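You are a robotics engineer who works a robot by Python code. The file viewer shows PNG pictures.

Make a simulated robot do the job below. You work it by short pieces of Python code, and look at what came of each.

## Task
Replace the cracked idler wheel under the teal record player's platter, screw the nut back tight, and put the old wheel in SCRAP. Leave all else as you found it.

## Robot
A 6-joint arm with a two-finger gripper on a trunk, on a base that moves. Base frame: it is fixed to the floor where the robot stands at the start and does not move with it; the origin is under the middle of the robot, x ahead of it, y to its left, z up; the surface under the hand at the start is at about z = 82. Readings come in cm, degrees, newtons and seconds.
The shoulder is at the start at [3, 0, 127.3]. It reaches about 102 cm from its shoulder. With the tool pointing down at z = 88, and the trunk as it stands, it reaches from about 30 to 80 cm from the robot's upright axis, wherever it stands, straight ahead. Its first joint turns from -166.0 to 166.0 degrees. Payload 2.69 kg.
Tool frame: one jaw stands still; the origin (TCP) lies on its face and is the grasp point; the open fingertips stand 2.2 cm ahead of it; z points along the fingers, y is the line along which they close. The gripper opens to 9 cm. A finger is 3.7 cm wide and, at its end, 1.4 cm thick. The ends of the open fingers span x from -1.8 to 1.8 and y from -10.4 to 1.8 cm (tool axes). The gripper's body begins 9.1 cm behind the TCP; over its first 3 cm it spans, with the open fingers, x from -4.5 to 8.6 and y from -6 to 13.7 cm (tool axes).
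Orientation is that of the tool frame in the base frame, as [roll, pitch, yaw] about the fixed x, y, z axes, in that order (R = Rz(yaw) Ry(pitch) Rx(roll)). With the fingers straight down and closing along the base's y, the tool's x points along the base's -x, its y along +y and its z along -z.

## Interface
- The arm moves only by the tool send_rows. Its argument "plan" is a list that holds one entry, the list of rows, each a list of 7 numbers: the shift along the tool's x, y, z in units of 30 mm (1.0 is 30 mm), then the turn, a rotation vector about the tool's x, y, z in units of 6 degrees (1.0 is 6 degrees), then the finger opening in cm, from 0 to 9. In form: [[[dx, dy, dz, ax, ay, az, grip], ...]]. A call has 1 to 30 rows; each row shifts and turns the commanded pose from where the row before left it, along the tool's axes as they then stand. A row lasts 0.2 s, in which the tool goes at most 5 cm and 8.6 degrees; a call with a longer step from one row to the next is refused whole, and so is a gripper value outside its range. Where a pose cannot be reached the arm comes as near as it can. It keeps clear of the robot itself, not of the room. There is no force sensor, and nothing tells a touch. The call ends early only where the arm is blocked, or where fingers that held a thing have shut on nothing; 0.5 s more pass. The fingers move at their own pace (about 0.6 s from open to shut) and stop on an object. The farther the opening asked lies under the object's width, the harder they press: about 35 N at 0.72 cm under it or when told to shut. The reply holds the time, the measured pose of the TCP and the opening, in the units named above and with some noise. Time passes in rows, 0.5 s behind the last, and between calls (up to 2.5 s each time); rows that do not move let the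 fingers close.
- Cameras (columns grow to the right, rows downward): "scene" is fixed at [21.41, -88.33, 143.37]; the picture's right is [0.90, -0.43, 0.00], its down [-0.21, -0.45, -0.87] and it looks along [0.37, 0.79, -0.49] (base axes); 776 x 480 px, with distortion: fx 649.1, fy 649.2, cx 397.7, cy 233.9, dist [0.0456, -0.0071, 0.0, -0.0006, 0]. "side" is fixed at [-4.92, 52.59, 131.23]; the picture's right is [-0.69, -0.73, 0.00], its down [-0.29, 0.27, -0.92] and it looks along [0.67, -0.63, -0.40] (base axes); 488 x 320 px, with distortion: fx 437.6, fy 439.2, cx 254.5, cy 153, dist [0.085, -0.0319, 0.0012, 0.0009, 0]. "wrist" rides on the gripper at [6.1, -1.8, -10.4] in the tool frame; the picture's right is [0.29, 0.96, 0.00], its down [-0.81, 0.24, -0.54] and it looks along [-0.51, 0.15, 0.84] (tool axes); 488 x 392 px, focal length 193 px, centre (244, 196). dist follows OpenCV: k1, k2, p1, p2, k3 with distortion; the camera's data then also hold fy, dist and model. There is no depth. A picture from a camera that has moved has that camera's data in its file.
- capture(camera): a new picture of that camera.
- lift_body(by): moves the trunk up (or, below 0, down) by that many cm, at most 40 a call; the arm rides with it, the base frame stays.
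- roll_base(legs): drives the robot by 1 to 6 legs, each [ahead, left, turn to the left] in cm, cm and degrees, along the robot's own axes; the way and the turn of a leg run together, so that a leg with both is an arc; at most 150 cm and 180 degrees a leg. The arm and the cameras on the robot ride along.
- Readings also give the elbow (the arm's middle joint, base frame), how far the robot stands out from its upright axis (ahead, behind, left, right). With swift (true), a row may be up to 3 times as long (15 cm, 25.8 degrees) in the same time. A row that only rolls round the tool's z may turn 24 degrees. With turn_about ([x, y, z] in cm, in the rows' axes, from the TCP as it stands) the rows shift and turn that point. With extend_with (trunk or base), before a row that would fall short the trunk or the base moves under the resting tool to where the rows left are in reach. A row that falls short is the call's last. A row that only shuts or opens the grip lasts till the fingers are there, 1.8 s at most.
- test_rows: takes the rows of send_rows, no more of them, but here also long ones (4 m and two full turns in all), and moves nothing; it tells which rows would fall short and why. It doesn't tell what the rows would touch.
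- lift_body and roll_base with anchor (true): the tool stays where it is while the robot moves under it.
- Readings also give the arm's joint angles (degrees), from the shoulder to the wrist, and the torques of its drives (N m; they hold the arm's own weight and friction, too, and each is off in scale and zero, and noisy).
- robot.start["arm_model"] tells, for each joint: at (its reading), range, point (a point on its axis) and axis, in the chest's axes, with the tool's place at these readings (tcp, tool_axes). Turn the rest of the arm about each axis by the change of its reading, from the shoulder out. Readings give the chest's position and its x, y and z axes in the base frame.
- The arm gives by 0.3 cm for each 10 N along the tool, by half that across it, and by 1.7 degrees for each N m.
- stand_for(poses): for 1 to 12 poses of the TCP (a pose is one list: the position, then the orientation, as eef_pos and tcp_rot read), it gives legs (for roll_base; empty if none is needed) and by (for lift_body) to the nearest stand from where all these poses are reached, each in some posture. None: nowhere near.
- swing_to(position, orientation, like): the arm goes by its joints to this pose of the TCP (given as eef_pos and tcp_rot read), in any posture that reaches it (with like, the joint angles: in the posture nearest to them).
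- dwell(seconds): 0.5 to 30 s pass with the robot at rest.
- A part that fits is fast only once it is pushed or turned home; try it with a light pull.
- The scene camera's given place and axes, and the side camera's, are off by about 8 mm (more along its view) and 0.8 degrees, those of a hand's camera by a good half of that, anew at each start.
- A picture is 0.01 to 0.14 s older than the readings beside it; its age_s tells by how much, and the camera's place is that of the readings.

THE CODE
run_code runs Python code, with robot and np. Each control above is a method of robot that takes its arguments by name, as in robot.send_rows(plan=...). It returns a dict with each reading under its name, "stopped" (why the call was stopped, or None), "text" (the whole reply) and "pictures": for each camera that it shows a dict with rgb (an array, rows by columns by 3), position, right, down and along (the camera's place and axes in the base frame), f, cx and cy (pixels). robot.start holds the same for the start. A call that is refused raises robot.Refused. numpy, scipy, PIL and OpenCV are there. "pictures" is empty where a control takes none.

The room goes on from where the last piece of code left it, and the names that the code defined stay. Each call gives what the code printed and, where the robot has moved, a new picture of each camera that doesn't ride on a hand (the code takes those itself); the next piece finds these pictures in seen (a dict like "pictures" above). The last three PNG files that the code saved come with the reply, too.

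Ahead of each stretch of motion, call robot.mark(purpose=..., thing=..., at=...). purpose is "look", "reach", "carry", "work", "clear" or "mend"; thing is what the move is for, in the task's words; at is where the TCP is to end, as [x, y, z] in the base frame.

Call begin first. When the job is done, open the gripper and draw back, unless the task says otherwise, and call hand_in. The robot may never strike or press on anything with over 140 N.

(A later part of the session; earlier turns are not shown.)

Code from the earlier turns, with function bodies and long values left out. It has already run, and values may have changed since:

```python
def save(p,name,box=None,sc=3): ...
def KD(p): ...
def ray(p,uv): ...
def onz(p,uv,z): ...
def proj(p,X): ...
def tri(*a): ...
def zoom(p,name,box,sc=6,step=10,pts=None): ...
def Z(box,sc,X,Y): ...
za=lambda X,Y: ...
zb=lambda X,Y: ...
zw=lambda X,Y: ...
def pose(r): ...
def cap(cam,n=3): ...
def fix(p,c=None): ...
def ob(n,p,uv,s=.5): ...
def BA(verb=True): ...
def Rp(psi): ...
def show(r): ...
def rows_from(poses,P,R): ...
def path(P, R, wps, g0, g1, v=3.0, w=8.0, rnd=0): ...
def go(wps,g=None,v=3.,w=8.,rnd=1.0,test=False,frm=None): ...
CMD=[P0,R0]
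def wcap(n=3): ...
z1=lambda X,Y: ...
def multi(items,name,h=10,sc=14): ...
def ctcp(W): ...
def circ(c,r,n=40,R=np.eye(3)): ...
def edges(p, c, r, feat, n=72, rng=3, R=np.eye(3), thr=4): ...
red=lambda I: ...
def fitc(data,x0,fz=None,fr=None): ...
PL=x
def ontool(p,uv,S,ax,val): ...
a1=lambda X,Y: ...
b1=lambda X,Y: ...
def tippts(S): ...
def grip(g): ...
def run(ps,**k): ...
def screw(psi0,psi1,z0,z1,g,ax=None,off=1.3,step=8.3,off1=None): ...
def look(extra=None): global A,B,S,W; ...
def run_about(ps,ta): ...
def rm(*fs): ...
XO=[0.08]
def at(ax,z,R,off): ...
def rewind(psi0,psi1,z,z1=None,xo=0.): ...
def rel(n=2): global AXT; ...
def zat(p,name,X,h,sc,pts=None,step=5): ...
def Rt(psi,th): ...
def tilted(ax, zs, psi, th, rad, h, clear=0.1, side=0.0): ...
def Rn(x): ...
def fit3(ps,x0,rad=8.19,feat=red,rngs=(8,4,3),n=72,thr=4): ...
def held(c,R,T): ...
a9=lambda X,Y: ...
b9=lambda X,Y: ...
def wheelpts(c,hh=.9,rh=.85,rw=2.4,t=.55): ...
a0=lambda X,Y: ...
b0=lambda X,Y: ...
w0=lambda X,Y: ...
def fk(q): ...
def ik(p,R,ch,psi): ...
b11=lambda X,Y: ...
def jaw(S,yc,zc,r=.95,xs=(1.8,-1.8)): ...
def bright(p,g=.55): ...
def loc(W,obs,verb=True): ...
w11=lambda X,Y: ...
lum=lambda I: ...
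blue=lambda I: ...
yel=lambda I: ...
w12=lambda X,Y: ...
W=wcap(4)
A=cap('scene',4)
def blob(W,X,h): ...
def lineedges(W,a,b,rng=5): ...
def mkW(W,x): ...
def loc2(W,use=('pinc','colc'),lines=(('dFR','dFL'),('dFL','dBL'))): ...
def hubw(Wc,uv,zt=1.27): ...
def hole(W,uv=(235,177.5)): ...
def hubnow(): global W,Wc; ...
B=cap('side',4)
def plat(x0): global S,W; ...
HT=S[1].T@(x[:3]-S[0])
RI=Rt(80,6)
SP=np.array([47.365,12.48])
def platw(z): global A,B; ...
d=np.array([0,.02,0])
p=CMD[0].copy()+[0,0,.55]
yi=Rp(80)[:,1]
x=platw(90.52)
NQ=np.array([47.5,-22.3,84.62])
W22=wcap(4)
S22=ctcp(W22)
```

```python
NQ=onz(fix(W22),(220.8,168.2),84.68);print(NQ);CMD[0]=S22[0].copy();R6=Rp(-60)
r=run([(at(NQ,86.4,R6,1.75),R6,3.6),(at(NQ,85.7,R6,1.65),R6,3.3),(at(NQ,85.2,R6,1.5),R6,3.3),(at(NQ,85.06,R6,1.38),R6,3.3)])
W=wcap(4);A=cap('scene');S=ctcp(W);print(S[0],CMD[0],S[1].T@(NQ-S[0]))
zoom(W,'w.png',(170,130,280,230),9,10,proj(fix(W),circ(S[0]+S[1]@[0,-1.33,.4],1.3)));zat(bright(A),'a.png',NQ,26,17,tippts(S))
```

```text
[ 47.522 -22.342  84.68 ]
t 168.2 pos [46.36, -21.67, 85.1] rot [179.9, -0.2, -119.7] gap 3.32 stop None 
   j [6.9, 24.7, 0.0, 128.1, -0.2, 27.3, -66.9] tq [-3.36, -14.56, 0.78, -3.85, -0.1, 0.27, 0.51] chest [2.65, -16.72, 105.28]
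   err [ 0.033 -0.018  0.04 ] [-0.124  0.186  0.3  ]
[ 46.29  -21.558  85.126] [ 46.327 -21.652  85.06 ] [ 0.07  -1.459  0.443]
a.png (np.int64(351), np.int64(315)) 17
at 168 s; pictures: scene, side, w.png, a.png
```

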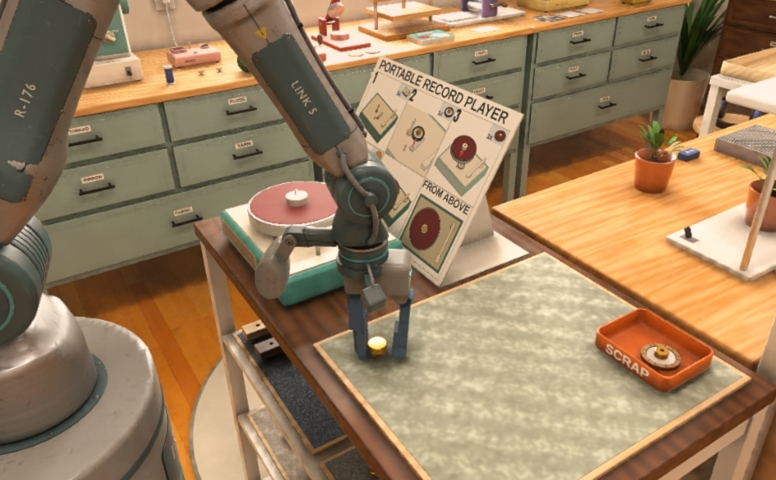

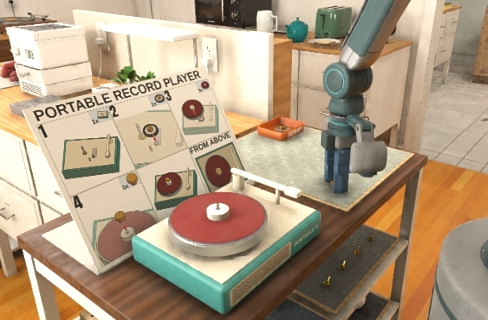

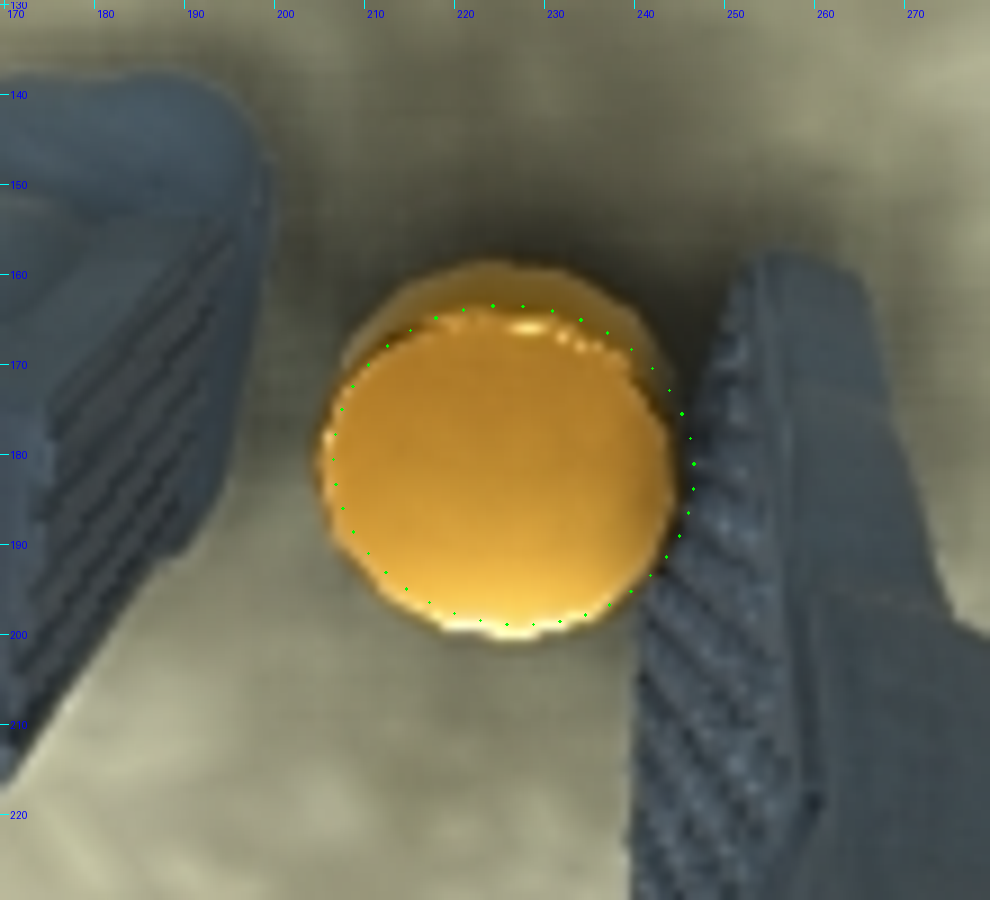

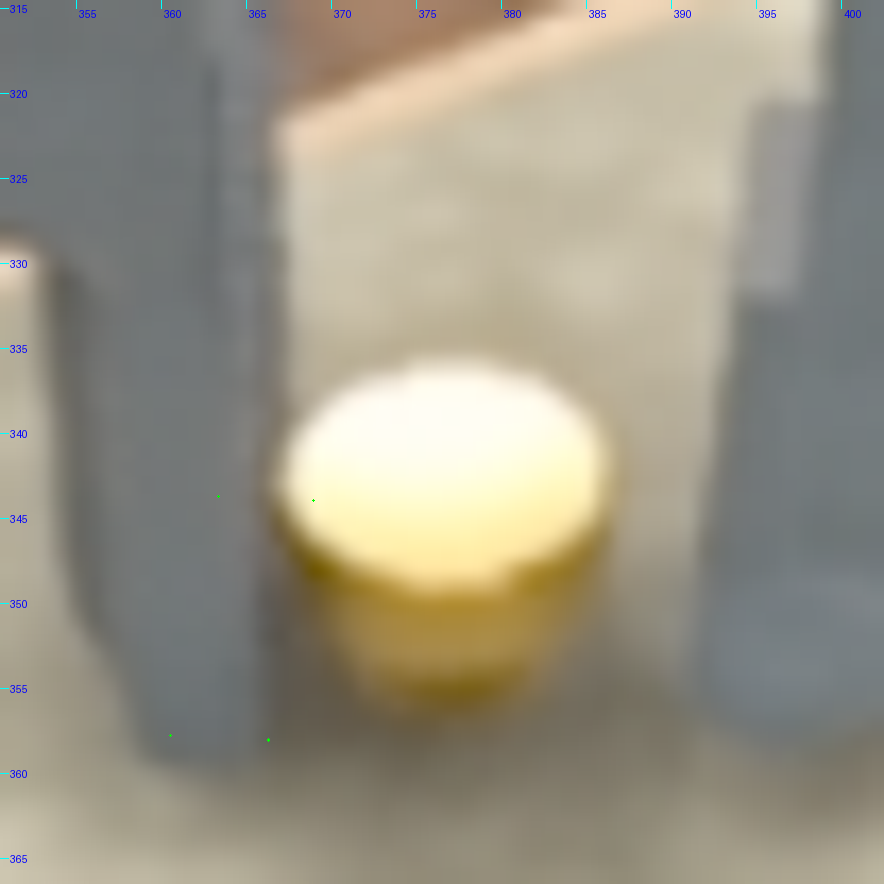

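```python
p=CMD[0]+R6@[0,-.09,-.04]
r=run([(p,R6,3.3),(p,R6,1.6)]);assert 2.4<r['finger_gap']<2.7
W23=wcap(4)
robot.mark(purpose='carry',thing='nut',at=[float(v) for v in at(SP,94.9,Rp(-198),1.3)])
wps=[(p+[0,0,2],R6,1.4),(at([47.5,-17],96,Rp(-105),1.3),Rp(-105)),(at([47.4,2],98.5,Rp(-165),1.3),Rp(-165)),(at(SP,98.2,Rp(-198),1.32),Rp(-198)),(at(SP,96.4,Rp(-198),1.32),Rp(-198),1.1)]
go(wps,test=True)
r=go(wps)
h=rel(4);W24=wcap(4);A24=cap('scene',4);B24=cap('side',4);S=ctcp(W24)
zoom(W24,'w.png',(185,125,275,215),10,10,proj(fix(W24),np.vstack([circ(S[0]+S[1]@[0,-1.33,.4],1.3),circ(S[0]+S[1]@[0,-1.33,1.3],1.3)])));zoom(W23,'w0.png',(185,125,275,215),10,10,proj(fix(W24),np.vstack([circ(S[0]+S[1]@[0,-1.33,.4],1.3),circ(S[0]+S[1]@[0,-1.33,1.3],1.3)])))
zat(bright(B24),'b.png',np.array([*SP,94]),24,18,np.array([[*SP,z] for z in(91.85,92.9,93.9,96)]))
```

```text
t 168.9 pos [46.53, -21.66, 85.28] rot [179.8, 0.3, -119.8] gap 2.52 stop None 
   j [7.4, 24.6, 0.0, 128.1, 0.9, 27.3, -68.3] tq [-3.28, -14.44, 1.31, -4.51, -0.22, 0.53, 0.59] chest [2.65, -16.71, 105.28]
   err [0.126 0.037 0.18 ] [0.36  0.024 0.201]
22 every row is in reach
t 174.0 pos [47.78, 11.36, 96.45] rot [-179.9, 0.0, 17.9] gap 2.52 stop None 
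   j [-33.2, 22.5, 0.0, 107.1, 0.2, 50.1, -164.8] tq [-4.23, -16.18, 1.77, -7.13, -0.12, 0.55, 0.52] chest [2.55, -16.43, 105.32]
   err [0.007 0.135 0.05 ] [ 0.095  0.031 -0.1  ]
  height over platter 5.884 axis in tool [-0.077 -1.199  5.887] axis [47.384 12.436 90.511]
b.png (np.int64(192), np.int64(173)) 18
at 174 s; pictures: scene, side, w.png, w0.png, b.png
```

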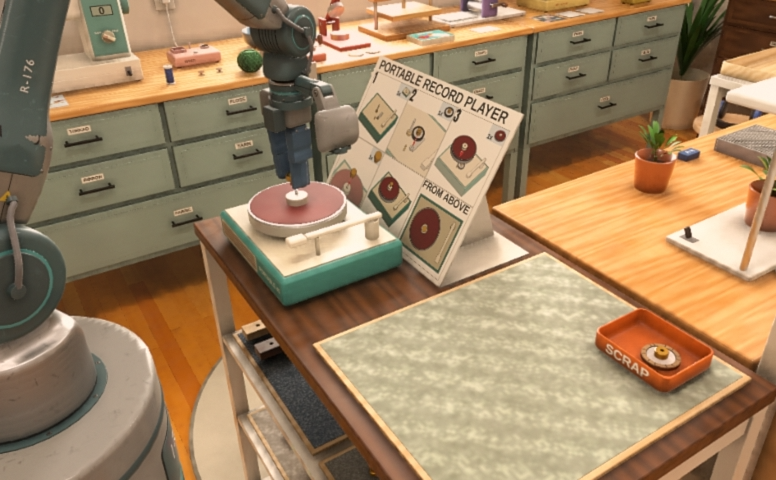

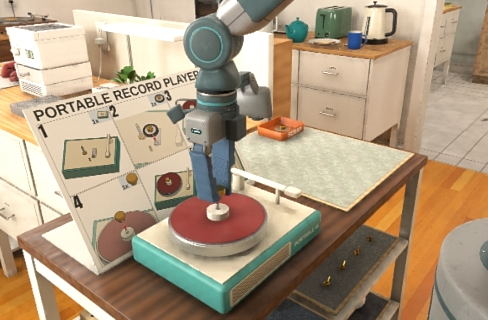

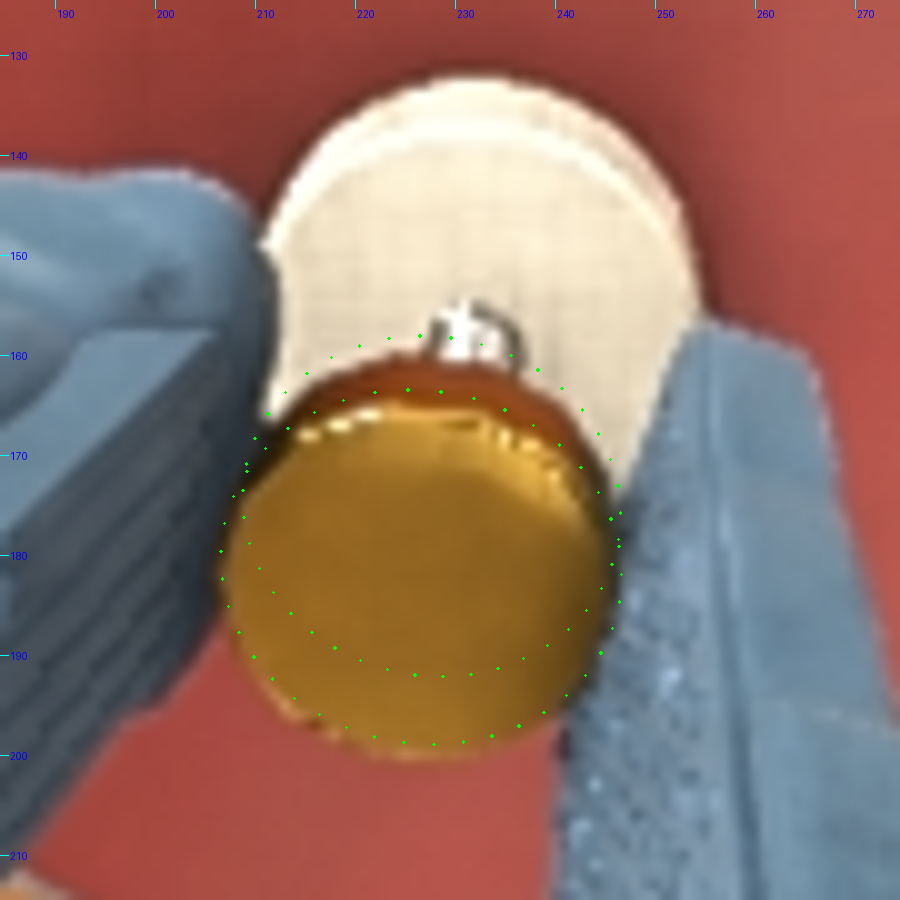

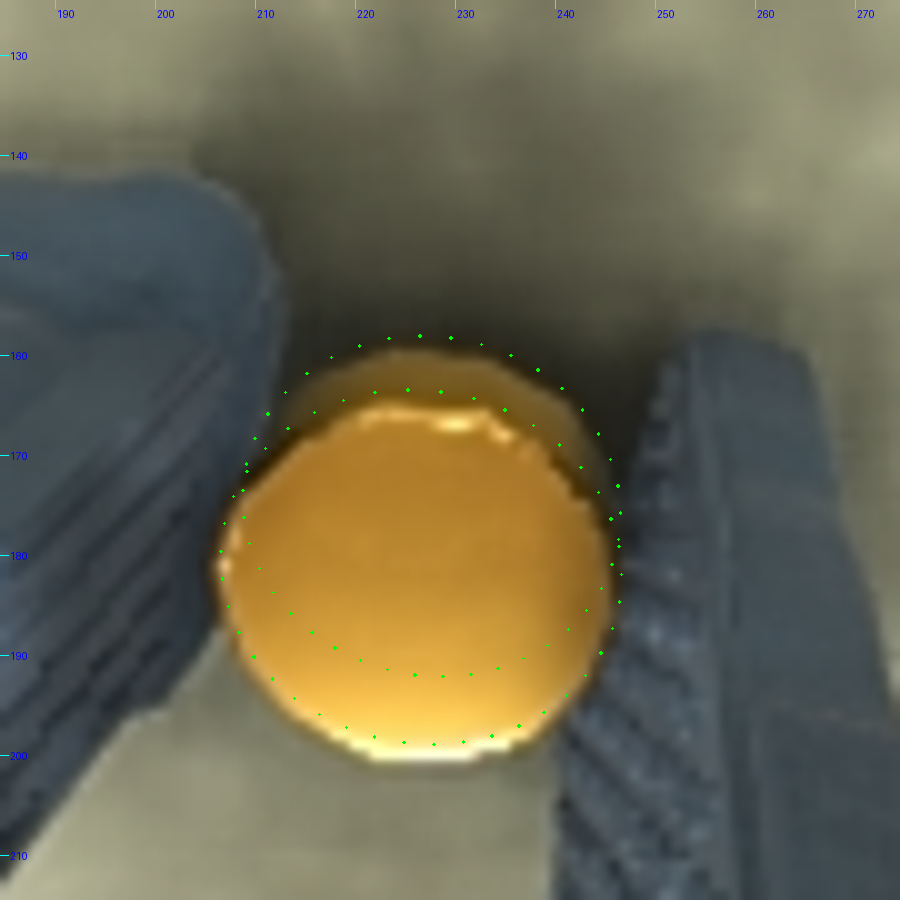

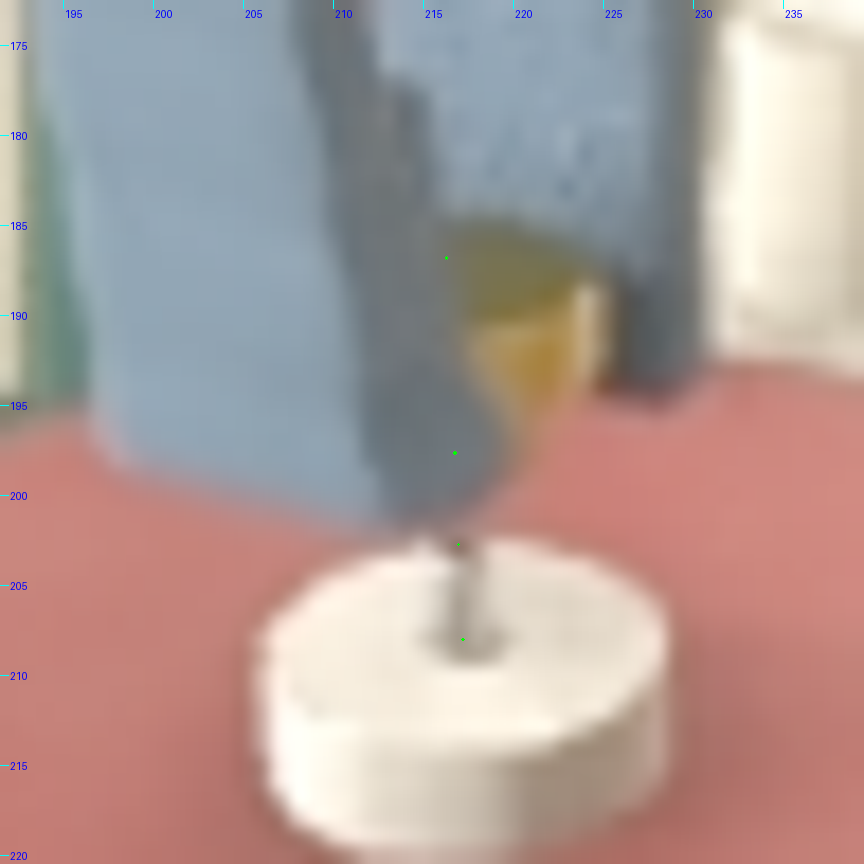

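```python
RZ=Rp(-198);TGT=np.array([-.18,-1.345])
def down(dzs,k=1.):
    e=AXT[:2]-TGT;p=CMD[0]+RZ@[e[0]*k,e[1]*k,0];r=run([(p-[0,0,dz],RZ,1.6) for dz in dzs]);return rel(4)
h=down((.35,.75))
if np.linalg.norm(AXT[:2]-TGT)<.16: h=down((.1,.3,.5),.8)
```

```text
t 174.7 pos [47.77, 11.29, 95.82] rot [-179.9, 0.1, 17.9] gap 2.52 stop None 
   j [-33.0, 23.1, 0.0, 107.3, 0.2, 49.4, -165.0] tq [-3.63, -17.5, 1.05, -6.58, -0.38, 0.35, 0.68] chest [2.57, -16.42, 105.31]
   err [-0.146  0.172  0.17 ] [ 0.064  0.126 -0.1  ]
  height over platter 5.25 axis in tool [-0.179 -1.389  5.254] axis [47.243 12.449 90.605]
t 175.6 pos [47.88, 11.32, 95.22] rot [-179.9, -0.1, 17.9] gap 2.52 stop None 
   j [-33.1, 23.5, 0.0, 107.8, 0.2, 48.5, -165.0] tq [-3.67, -16.81, -0.07, -6.14, 0.0, 0.62, 0.48] chest [2.56, -16.43, 105.32]
   err [-0.025  0.169  0.07 ] [ 0.126 -0.064 -0.1  ]
  height over platter 4.696 axis in tool [-0.135 -1.334  4.701] axis [47.35  12.518 90.619]
at 176 s; pictures: scene, side
```

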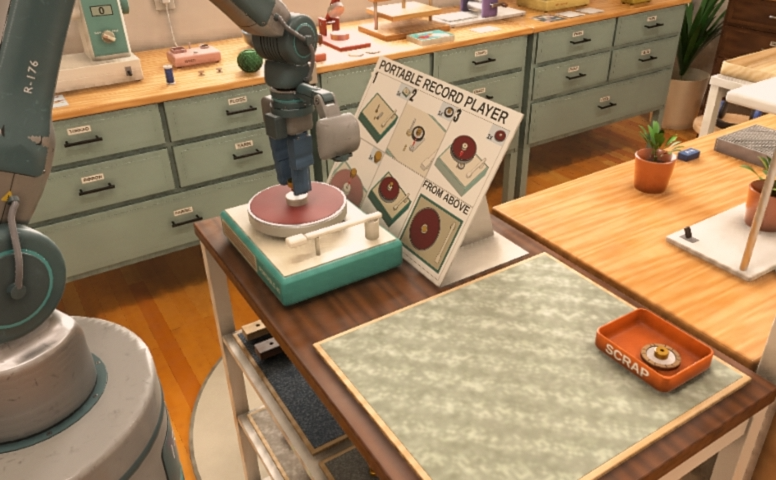

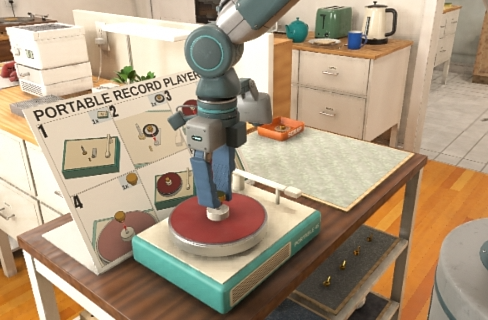

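```python
h=down((.2,.4,.6),.5)
W=wcap(4);S=ctcp(W)
zoom(W,'w.png',(185,125,275,215),10,10,proj(fix(W),np.vstack([circ(S[0]+S[1]@[0,-1.33,.4],1.3),circ(S[0]+S[1]@[0,-1.33,1.3],1.3)])))
```

```text
t 176.5 pos [47.92, 11.35, 94.98] rot [180.0, -0.1, 17.9] gap 2.52 stop None 
   j [-33.0, 23.9, 0.0, 107.7, 0.2, 48.1, -165.0] tq [-1.64, -13.64, 1.17, -5.57, -0.77, 0.43, 0.37] chest [2.51, -16.41, 105.33]
   err [-0.009  0.197  0.43 ] [ 0.031 -0.095 -0.1  ]
  height over platter 4.346 axis in tool [-0.214 -1.326  4.348] axis [47.409 12.423 90.499]
at 177 s; pictures: scene, side, w.png
```

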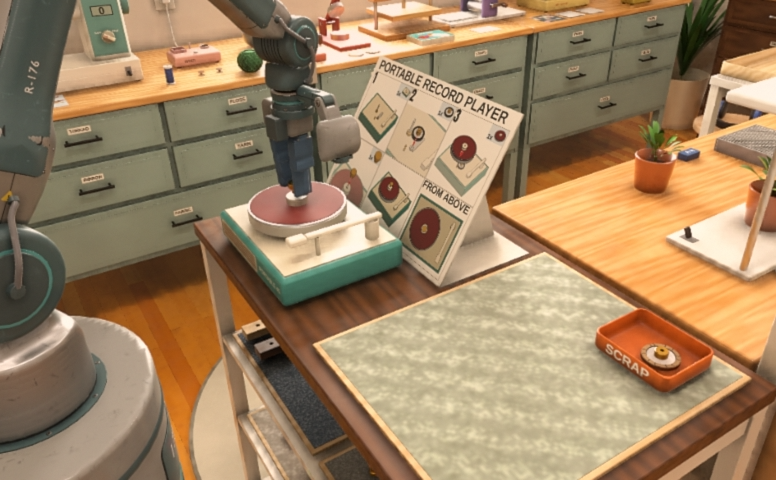

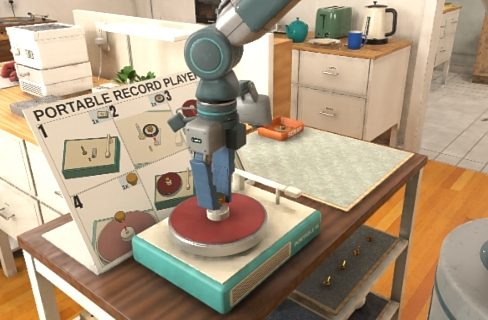

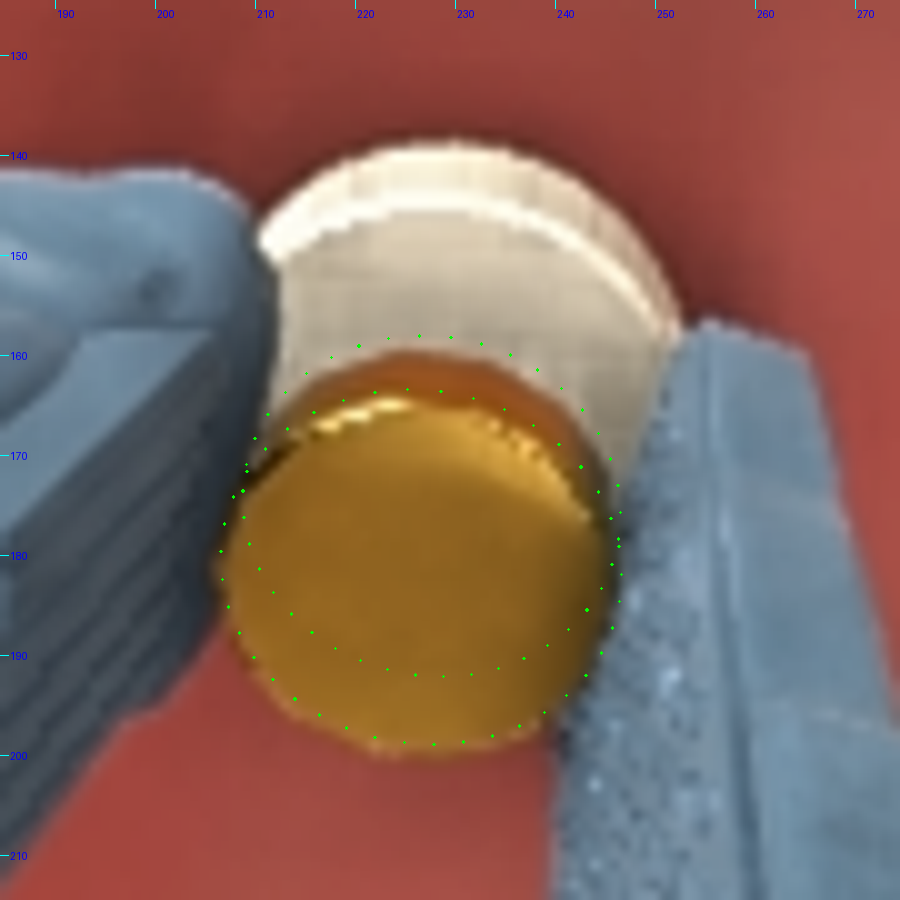

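```python
XO[0]=.14;z0=CMD[0][2];AXC=(CMD[0]-RZ@[XO[0]+.02,1.31,0])[:2];print(AXC,z0)
robot.mark(purpose='work',thing='nut',at=[float(v) for v in at(SP,94.75,Rp(128),1.3)])
r=run(screw(-198,-35,z0,z0,1.6,off=1.31));h=rel(4)
W=wcap(4);S=ctcp(W)
def nutpic(name='w.png'):
    W=wcap(4);S=ctcp(W);zoom(W,name,(185,125,275,215),10,10,proj(fix(W),np.vstack([circ(S[0]+S[1]@[0,-1.33,.4],1.3),circ(S[0]+S[1]@[0,-1.33,1.3],1.3)])));return W
nutpic()
```

```text
[47.372 12.349] 94.55
t 181.1 pos [46.71, 13.5, 94.79] rot [-179.8, 0.2, -144.8] gap 2.52 stop None 
   j [-36.1, 24.0, 0.0, 107.7, -0.3, 48.0, 1.2] tq [-7.42, -14.54, 0.57, -4.06, 0.8, 1.19, 0.58] chest [2.6, -16.45, 105.32]
   err [0.204 0.158 0.24 ] [-0.049 -0.279  0.2  ]
  height over platter 4.299 axis in tool [-0.13  -1.297  4.303] axis [47.529 12.415 90.598]
at 181 s; pictures: scene, side, w.png
```

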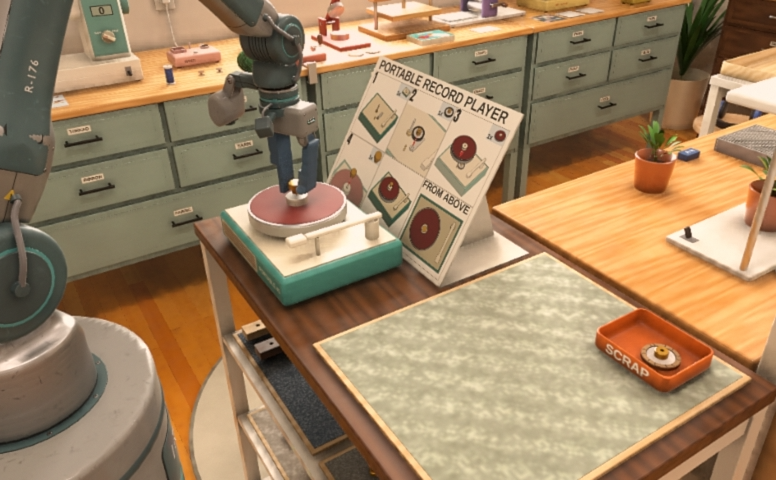

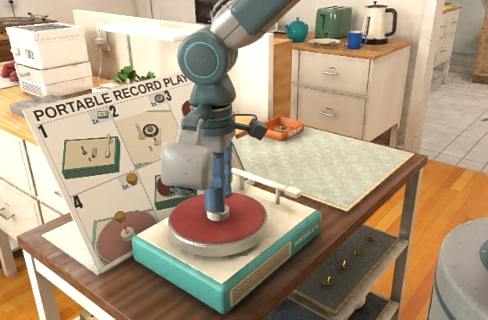

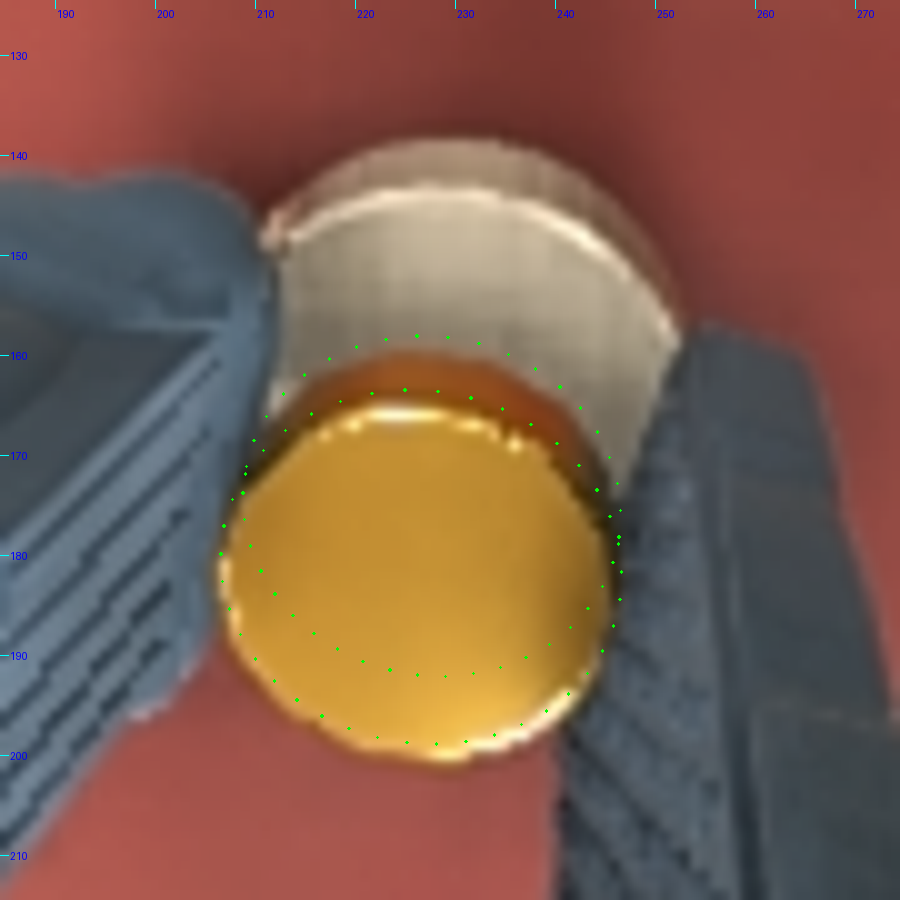

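```python
AXC=AXC+[.02,-.02]
r=run(screw(-35,128,z0,z0,1.6,off=1.31));h=rel(4)
r=run([(at(AXC,z0+.5,Rp(128),1.31),Rp(128),1.6)]);h=rel(4)
nutpic()
```

```text
t 185.4 pos [48.62, 11.75, 94.84] rot [-179.8, -0.2, 52.1] gap 2.52 stop None 
   j [-33.1, 24.9, 0.0, 106.3, 0.2, 48.7, 161.0] tq [-0.62, -14.71, 0.44, -5.45, -0.71, 0.14, 0.56] chest [2.51, -16.42, 105.32]
   err [0.11  0.117 0.29 ] [0.281 0.035 0.1  ]
  height over platter 4.239 axis in tool [-0.21  -1.345  4.242] axis [47.214 12.512 90.685]
t 185.8 pos [48.62, 11.76, 94.84] rot [179.9, 0.2, 52.1] gap 2.52 stop None 
   j [-33.2, 24.8, 0.0, 106.3, 0.0, 48.9, 161.2] tq [-3.17, -21.46, 1.53, -9.03, -0.45, 0.39, 0.6] chest [2.48, -16.41, 105.24]
   err [ 0.11   0.127 -0.21 ] [-0.219  0.044  0.1  ]
  height over platter 4.245 axis in tool [-0.194 -1.35   4.247] axis [47.225 12.577 90.502]
at 186 s; pictures: scene, side, w.png
```

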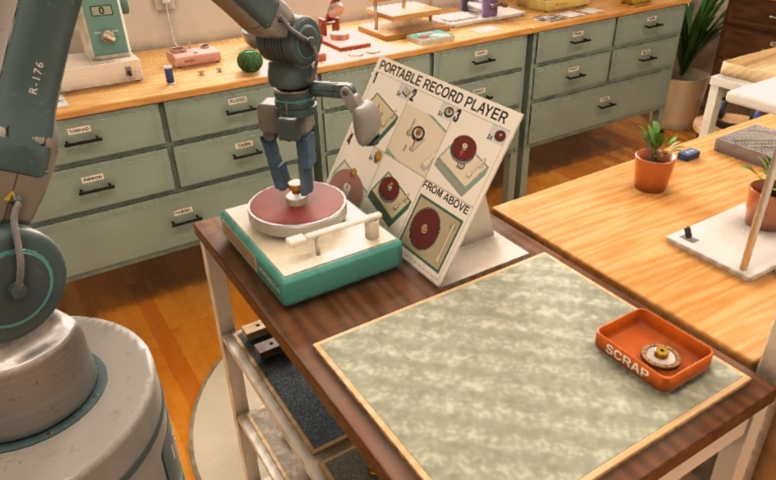

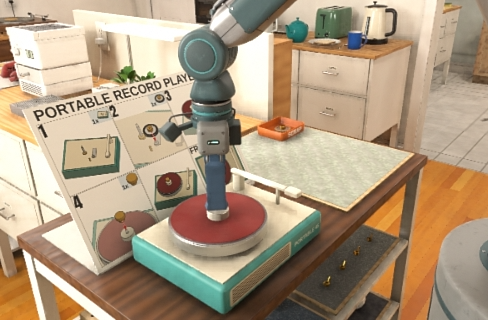

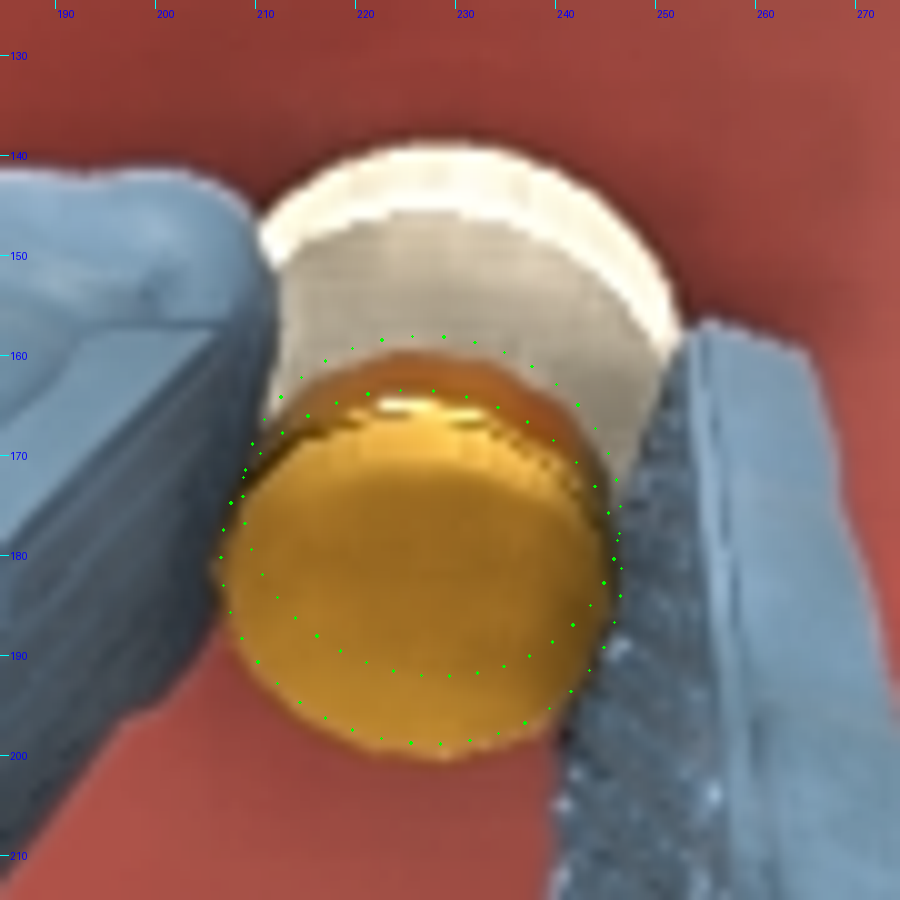

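```python
def rewind(psi0,psi1,z,z1=None,xo=0.,off=1.26):
    z1=z if z1 is None else z1;s=np.sign(psi1-psi0)
    ps=[(at(AXC,z,Rp(psi0),off),Rp(psi0),1.6),(at(AXC,z,Rp(psi0),off),Rp(psi0),3.8),(at(AXC,z+.3,Rp(psi0),1.7),Rp(psi0),3.8)]
    if np.linalg.norm(ps[0][0]-CMD[0])<1e-6:ps=ps[1:]
    XO[0]=xo;a=psi0+s*16;b=psi1-s*16
    ps+=[(at(AXC,z+1.6,Rp(psi0+s*8),1.8),Rp(psi0+s*8),3.8)]
    top=at(AXC,z+3,Rp(a),1.8);ps+=[(top,Rp(a),3.8)]
    n=int(np.ceil(abs(b-a)/23.5));ps+=[(top,Rp(a+(b-a)*k/n),3.8) for k in range(1,n+1)]
    ps+=[(at(AXC,z+3,Rp(b+s*8),1.8),Rp(b+s*8),3.8),(at(AXC,z+2.5,Rp(psi1),1.8),Rp(psi1),3.8),(at(AXC,z1+1.2,Rp(psi1),1.8),Rp(psi1),3.8),(at(AXC,z1+.2,Rp(psi1),1.65),Rp(psi1),3.8)]
    ps+=[(at(AXC,z1,Rp(psi1),1.3),Rp(psi1),3.8),(at(AXC,z1,Rp(psi1),1.3),Rp(psi1),1.6)]
    return run(ps)
robot.mark(purpose='reach',thing='nut',at=[float(v) for v in at(SP,94.8,RZ,1.3)])
r=rewind(128,-198,94.7);h=rel(4);nutpic()
```

```text
t 191.4 pos [47.82, 11.2, 94.84] rot [179.9, 0.0, 18.4] gap 2.52 stop None 
   j [-33.1, 23.9, 0.0, 108.0, -0.1, 48.0, -165.0] tq [-0.91, -15.31, 1.99, -7.21, -1.2, 0.41, 0.64] chest [2.51, -16.46, 105.24]
   err [0.027 0.107 0.14 ] [-0.095 -0.031  0.4  ]
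  height over platter 4.182 axis in tool [-0.02  -1.337  4.178] axis [47.395 12.419 90.561]
at 191 s; pictures: scene, side, w.png
```

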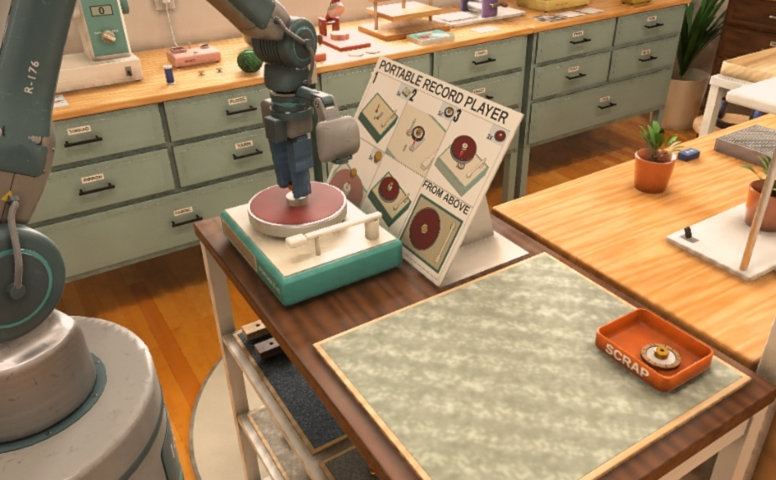

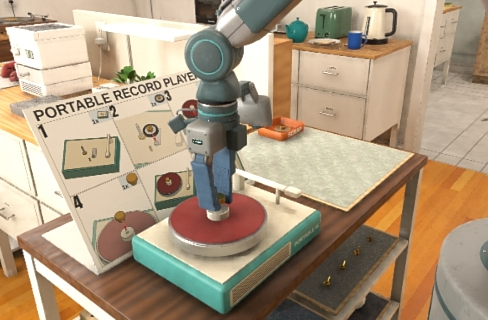

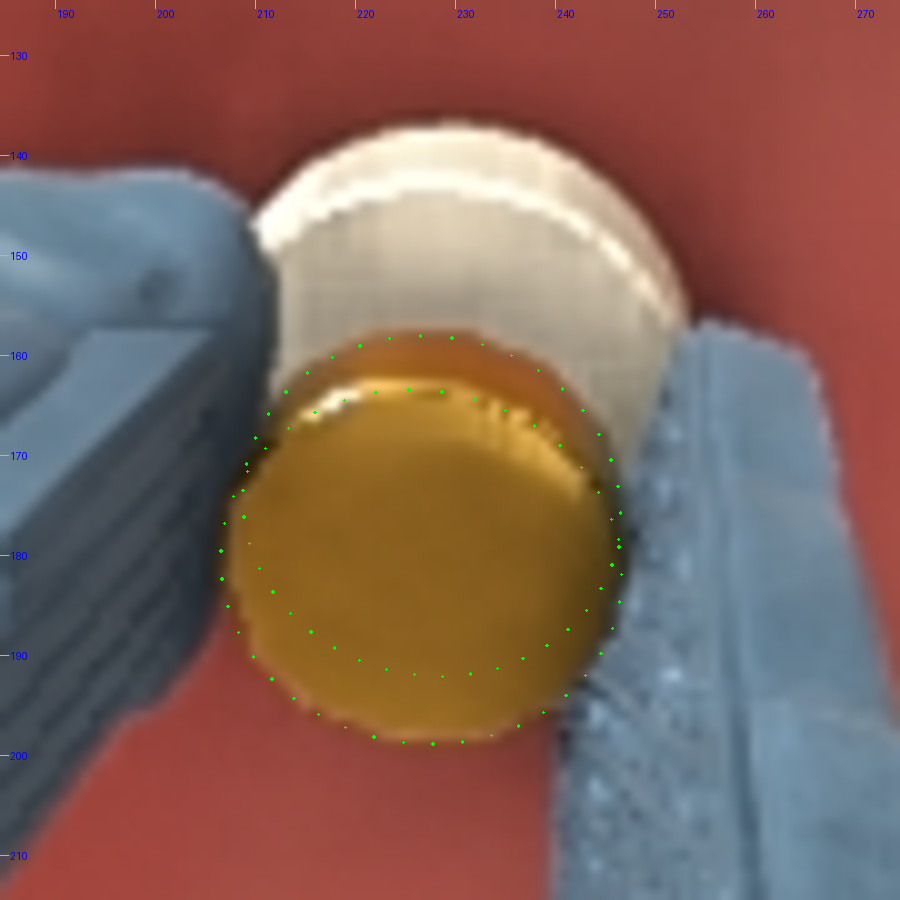

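```python
def stroke(z,a=-198,b=128,off=1.24):
    robot.mark(purpose='work',thing='nut',at=[float(v) for v in at(SP,z-.1,Rp(b),1.3)])
    m=(a+b)/2;k=.125/360
    run(screw(a,m,z,z-k*(m-a),1.6,off=off));rel()
    run(screw(m,b,z-k*(m-a),z-k*(b-a),1.6,off=off));rel();return z-k*(b-a)
XO[0]=-.01
z=stroke(94.68);nutpic('w0.png')
robot.mark(purpose='reach',thing='nut',at=[float(v) for v in at(SP,94.7,RZ,1.3)])
r=rewind(128,-198,z,z+.08,off=1.24);h=rel(4);nutpic()
```

```text
t 195.8 pos [46.82, 13.55, 94.77] rot [179.9, 0.1, -145.2] gap 2.52 stop None 
   j [-35.9, 24.3, 0.0, 107.4, 0.2, 48.0, 0.9] tq [-0.76, -17.67, 0.53, -6.09, -0.58, 1.38, 0.52] chest [2.51, -16.45, 105.39]
   err [0.131 0.199 0.147] [ 0.139 -0.025 -0.2  ]
  height over platter 4.145 axis in tool [ 0.046 -1.305  4.141] axis [47.499 12.417 90.572]
t 200.1 pos [48.47, 11.65, 94.66] rot [179.7, -0.2, 52.2] gap 2.52 stop None 
   j [-33.2, 24.5, 0.0, 107.1, -0.1, 47.9, 161.2] tq [-5.56, -18.12, 1.26, -7.65, 0.16, 0.59, 0.61] chest [2.71, -16.56, 105.32]
   err [0.107 0.092 0.093] [-0.026 -0.36   0.199]
  height over platter 4.084 axis in tool [-0.032 -1.35   4.078] axis [47.278 12.46  90.558]
t 205.5 pos [47.88, 11.35, 94.77] rot [179.7, 0.1, 18.1] gap 2.52 stop None 
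   j [-33.3, 24.0, 0.0, 107.7, -0.4, 48.3, -164.5] tq [-4.77, -16.43, 1.41, -5.43, -0.16, 0.51, 0.61] chest [2.66, -16.57, 105.33]
   err [0.087 0.257 0.123] [-0.316  0.002  0.1  ]
  height over platter 4.253 axis in tool [-0.13  -1.354  4.246] axis [47.276 12.512 90.583]
at 206 s; pictures: scene, side, w0.png, w.png
```

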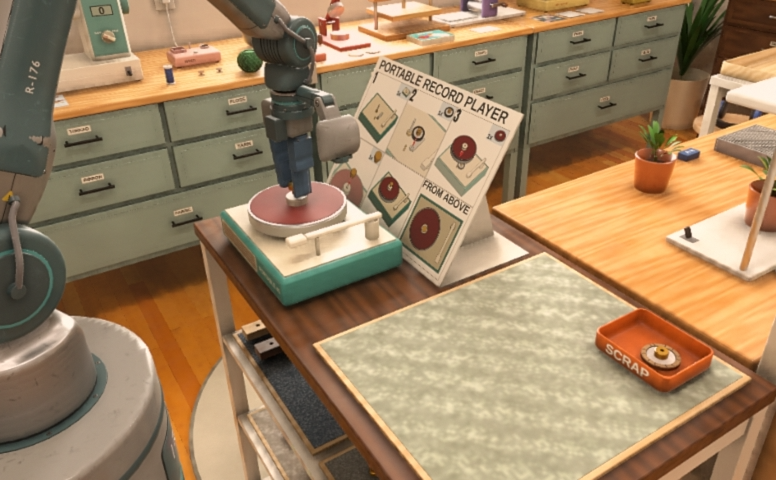

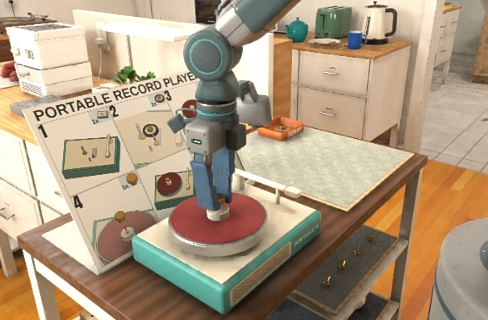

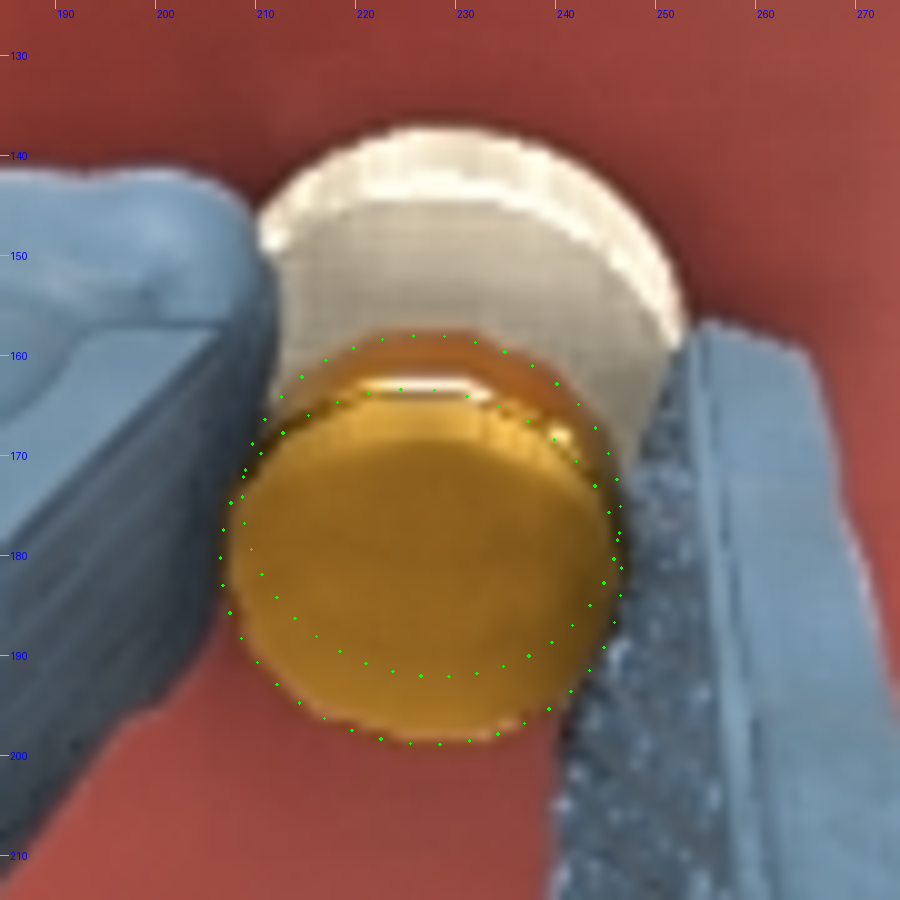

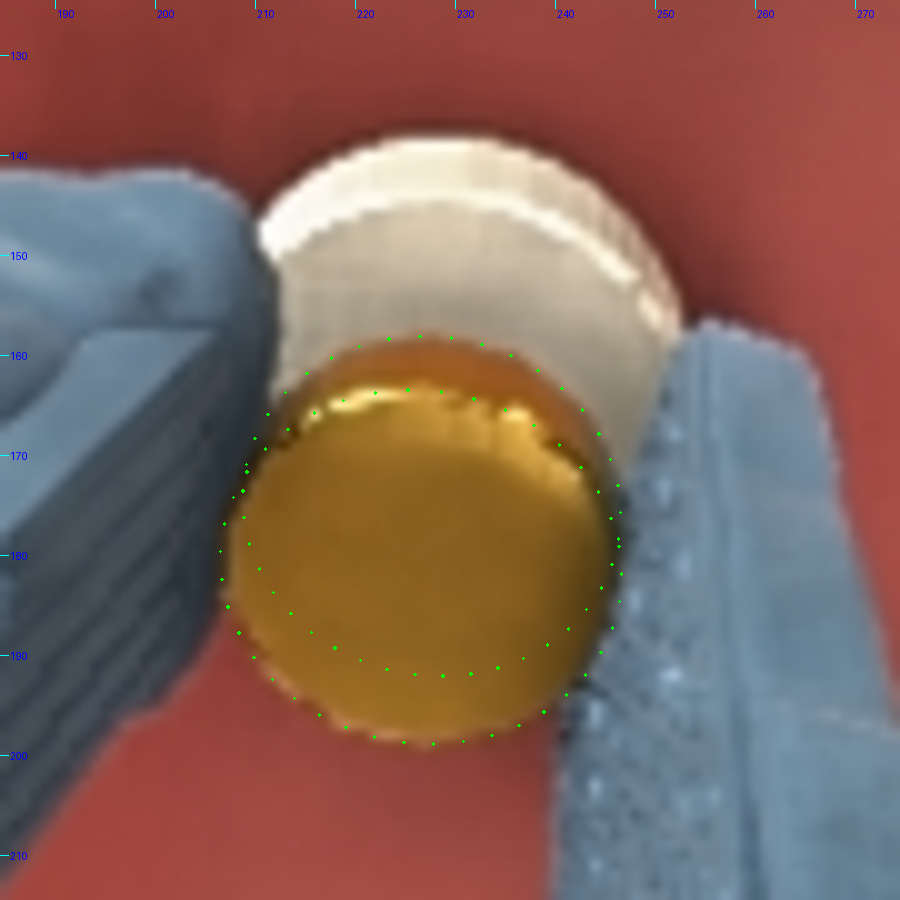

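```python
CMD[0]=CMD[0]+RZ@[.09,-.05,0];XO[0]=.09
z=stroke(CMD[0][2]-.02,off=1.275);nutpic('w0.png')
robot.mark(purpose='reach',thing='nut',at=[float(v) for v in at(SP,94.6,RZ,1.3)])
r=rewind(128,-198,z,z-.03,off=1.275);h=rel(4);nutpic()
```

```text
t 209.9 pos [46.58, 13.51, 94.84] rot [179.9, 0.2, -144.6] gap 2.49 stop None 
   j [-35.9, 24.0, 0.0, 107.8, 0.1, 47.7, 0.6] tq [-1.09, -15.9, 0.87, -4.77, -0.64, 1.17, 0.66] chest [2.61, -16.44, 105.19]
   err [-0.007  0.188  0.27 ] [ 0.197 -0.106  0.4  ]
  height over platter 4.21 axis in tool [-0.052 -1.307  4.209] axis [47.461 12.368 90.63 ]
t 214.2 pos [48.54, 11.82, 94.73] rot [179.9, -0.1, 52.2] gap 2.53 stop None 
   j [-33.2, 24.6, 0.0, 106.8, -0.1, 48.1, 161.1] tq [-3.71, -17.75, 1.1, -6.88, -0.15, 1.03, 0.48] chest [2.63, -16.48, 105.18]
   err [0.088 0.205 0.216] [ 0.017 -0.14   0.2  ]
  height over platter 4.179 axis in tool [-0.136 -1.349  4.173] axis [47.357 12.379 90.532]
t 219.6 pos [47.76, 11.18, 94.73] rot [179.8, 0.0, 18.3] gap 2.53 stop None 
   j [-33.4, 23.9, 0.0, 108.0, -0.4, 48.0, -164.6] tq [-5.01, -15.72, 1.06, -6.47, 0.28, 0.6, 0.67] chest [2.63, -16.55, 105.32]
   err [-0.033  0.087  0.246] [-0.19  -0.062  0.3  ]
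  height over platter 4.157 axis in tool [-0.014 -1.348  4.149] axis [47.275 12.469 90.619]
at 220 s; pictures: scene, side, w0.png, w.png
```

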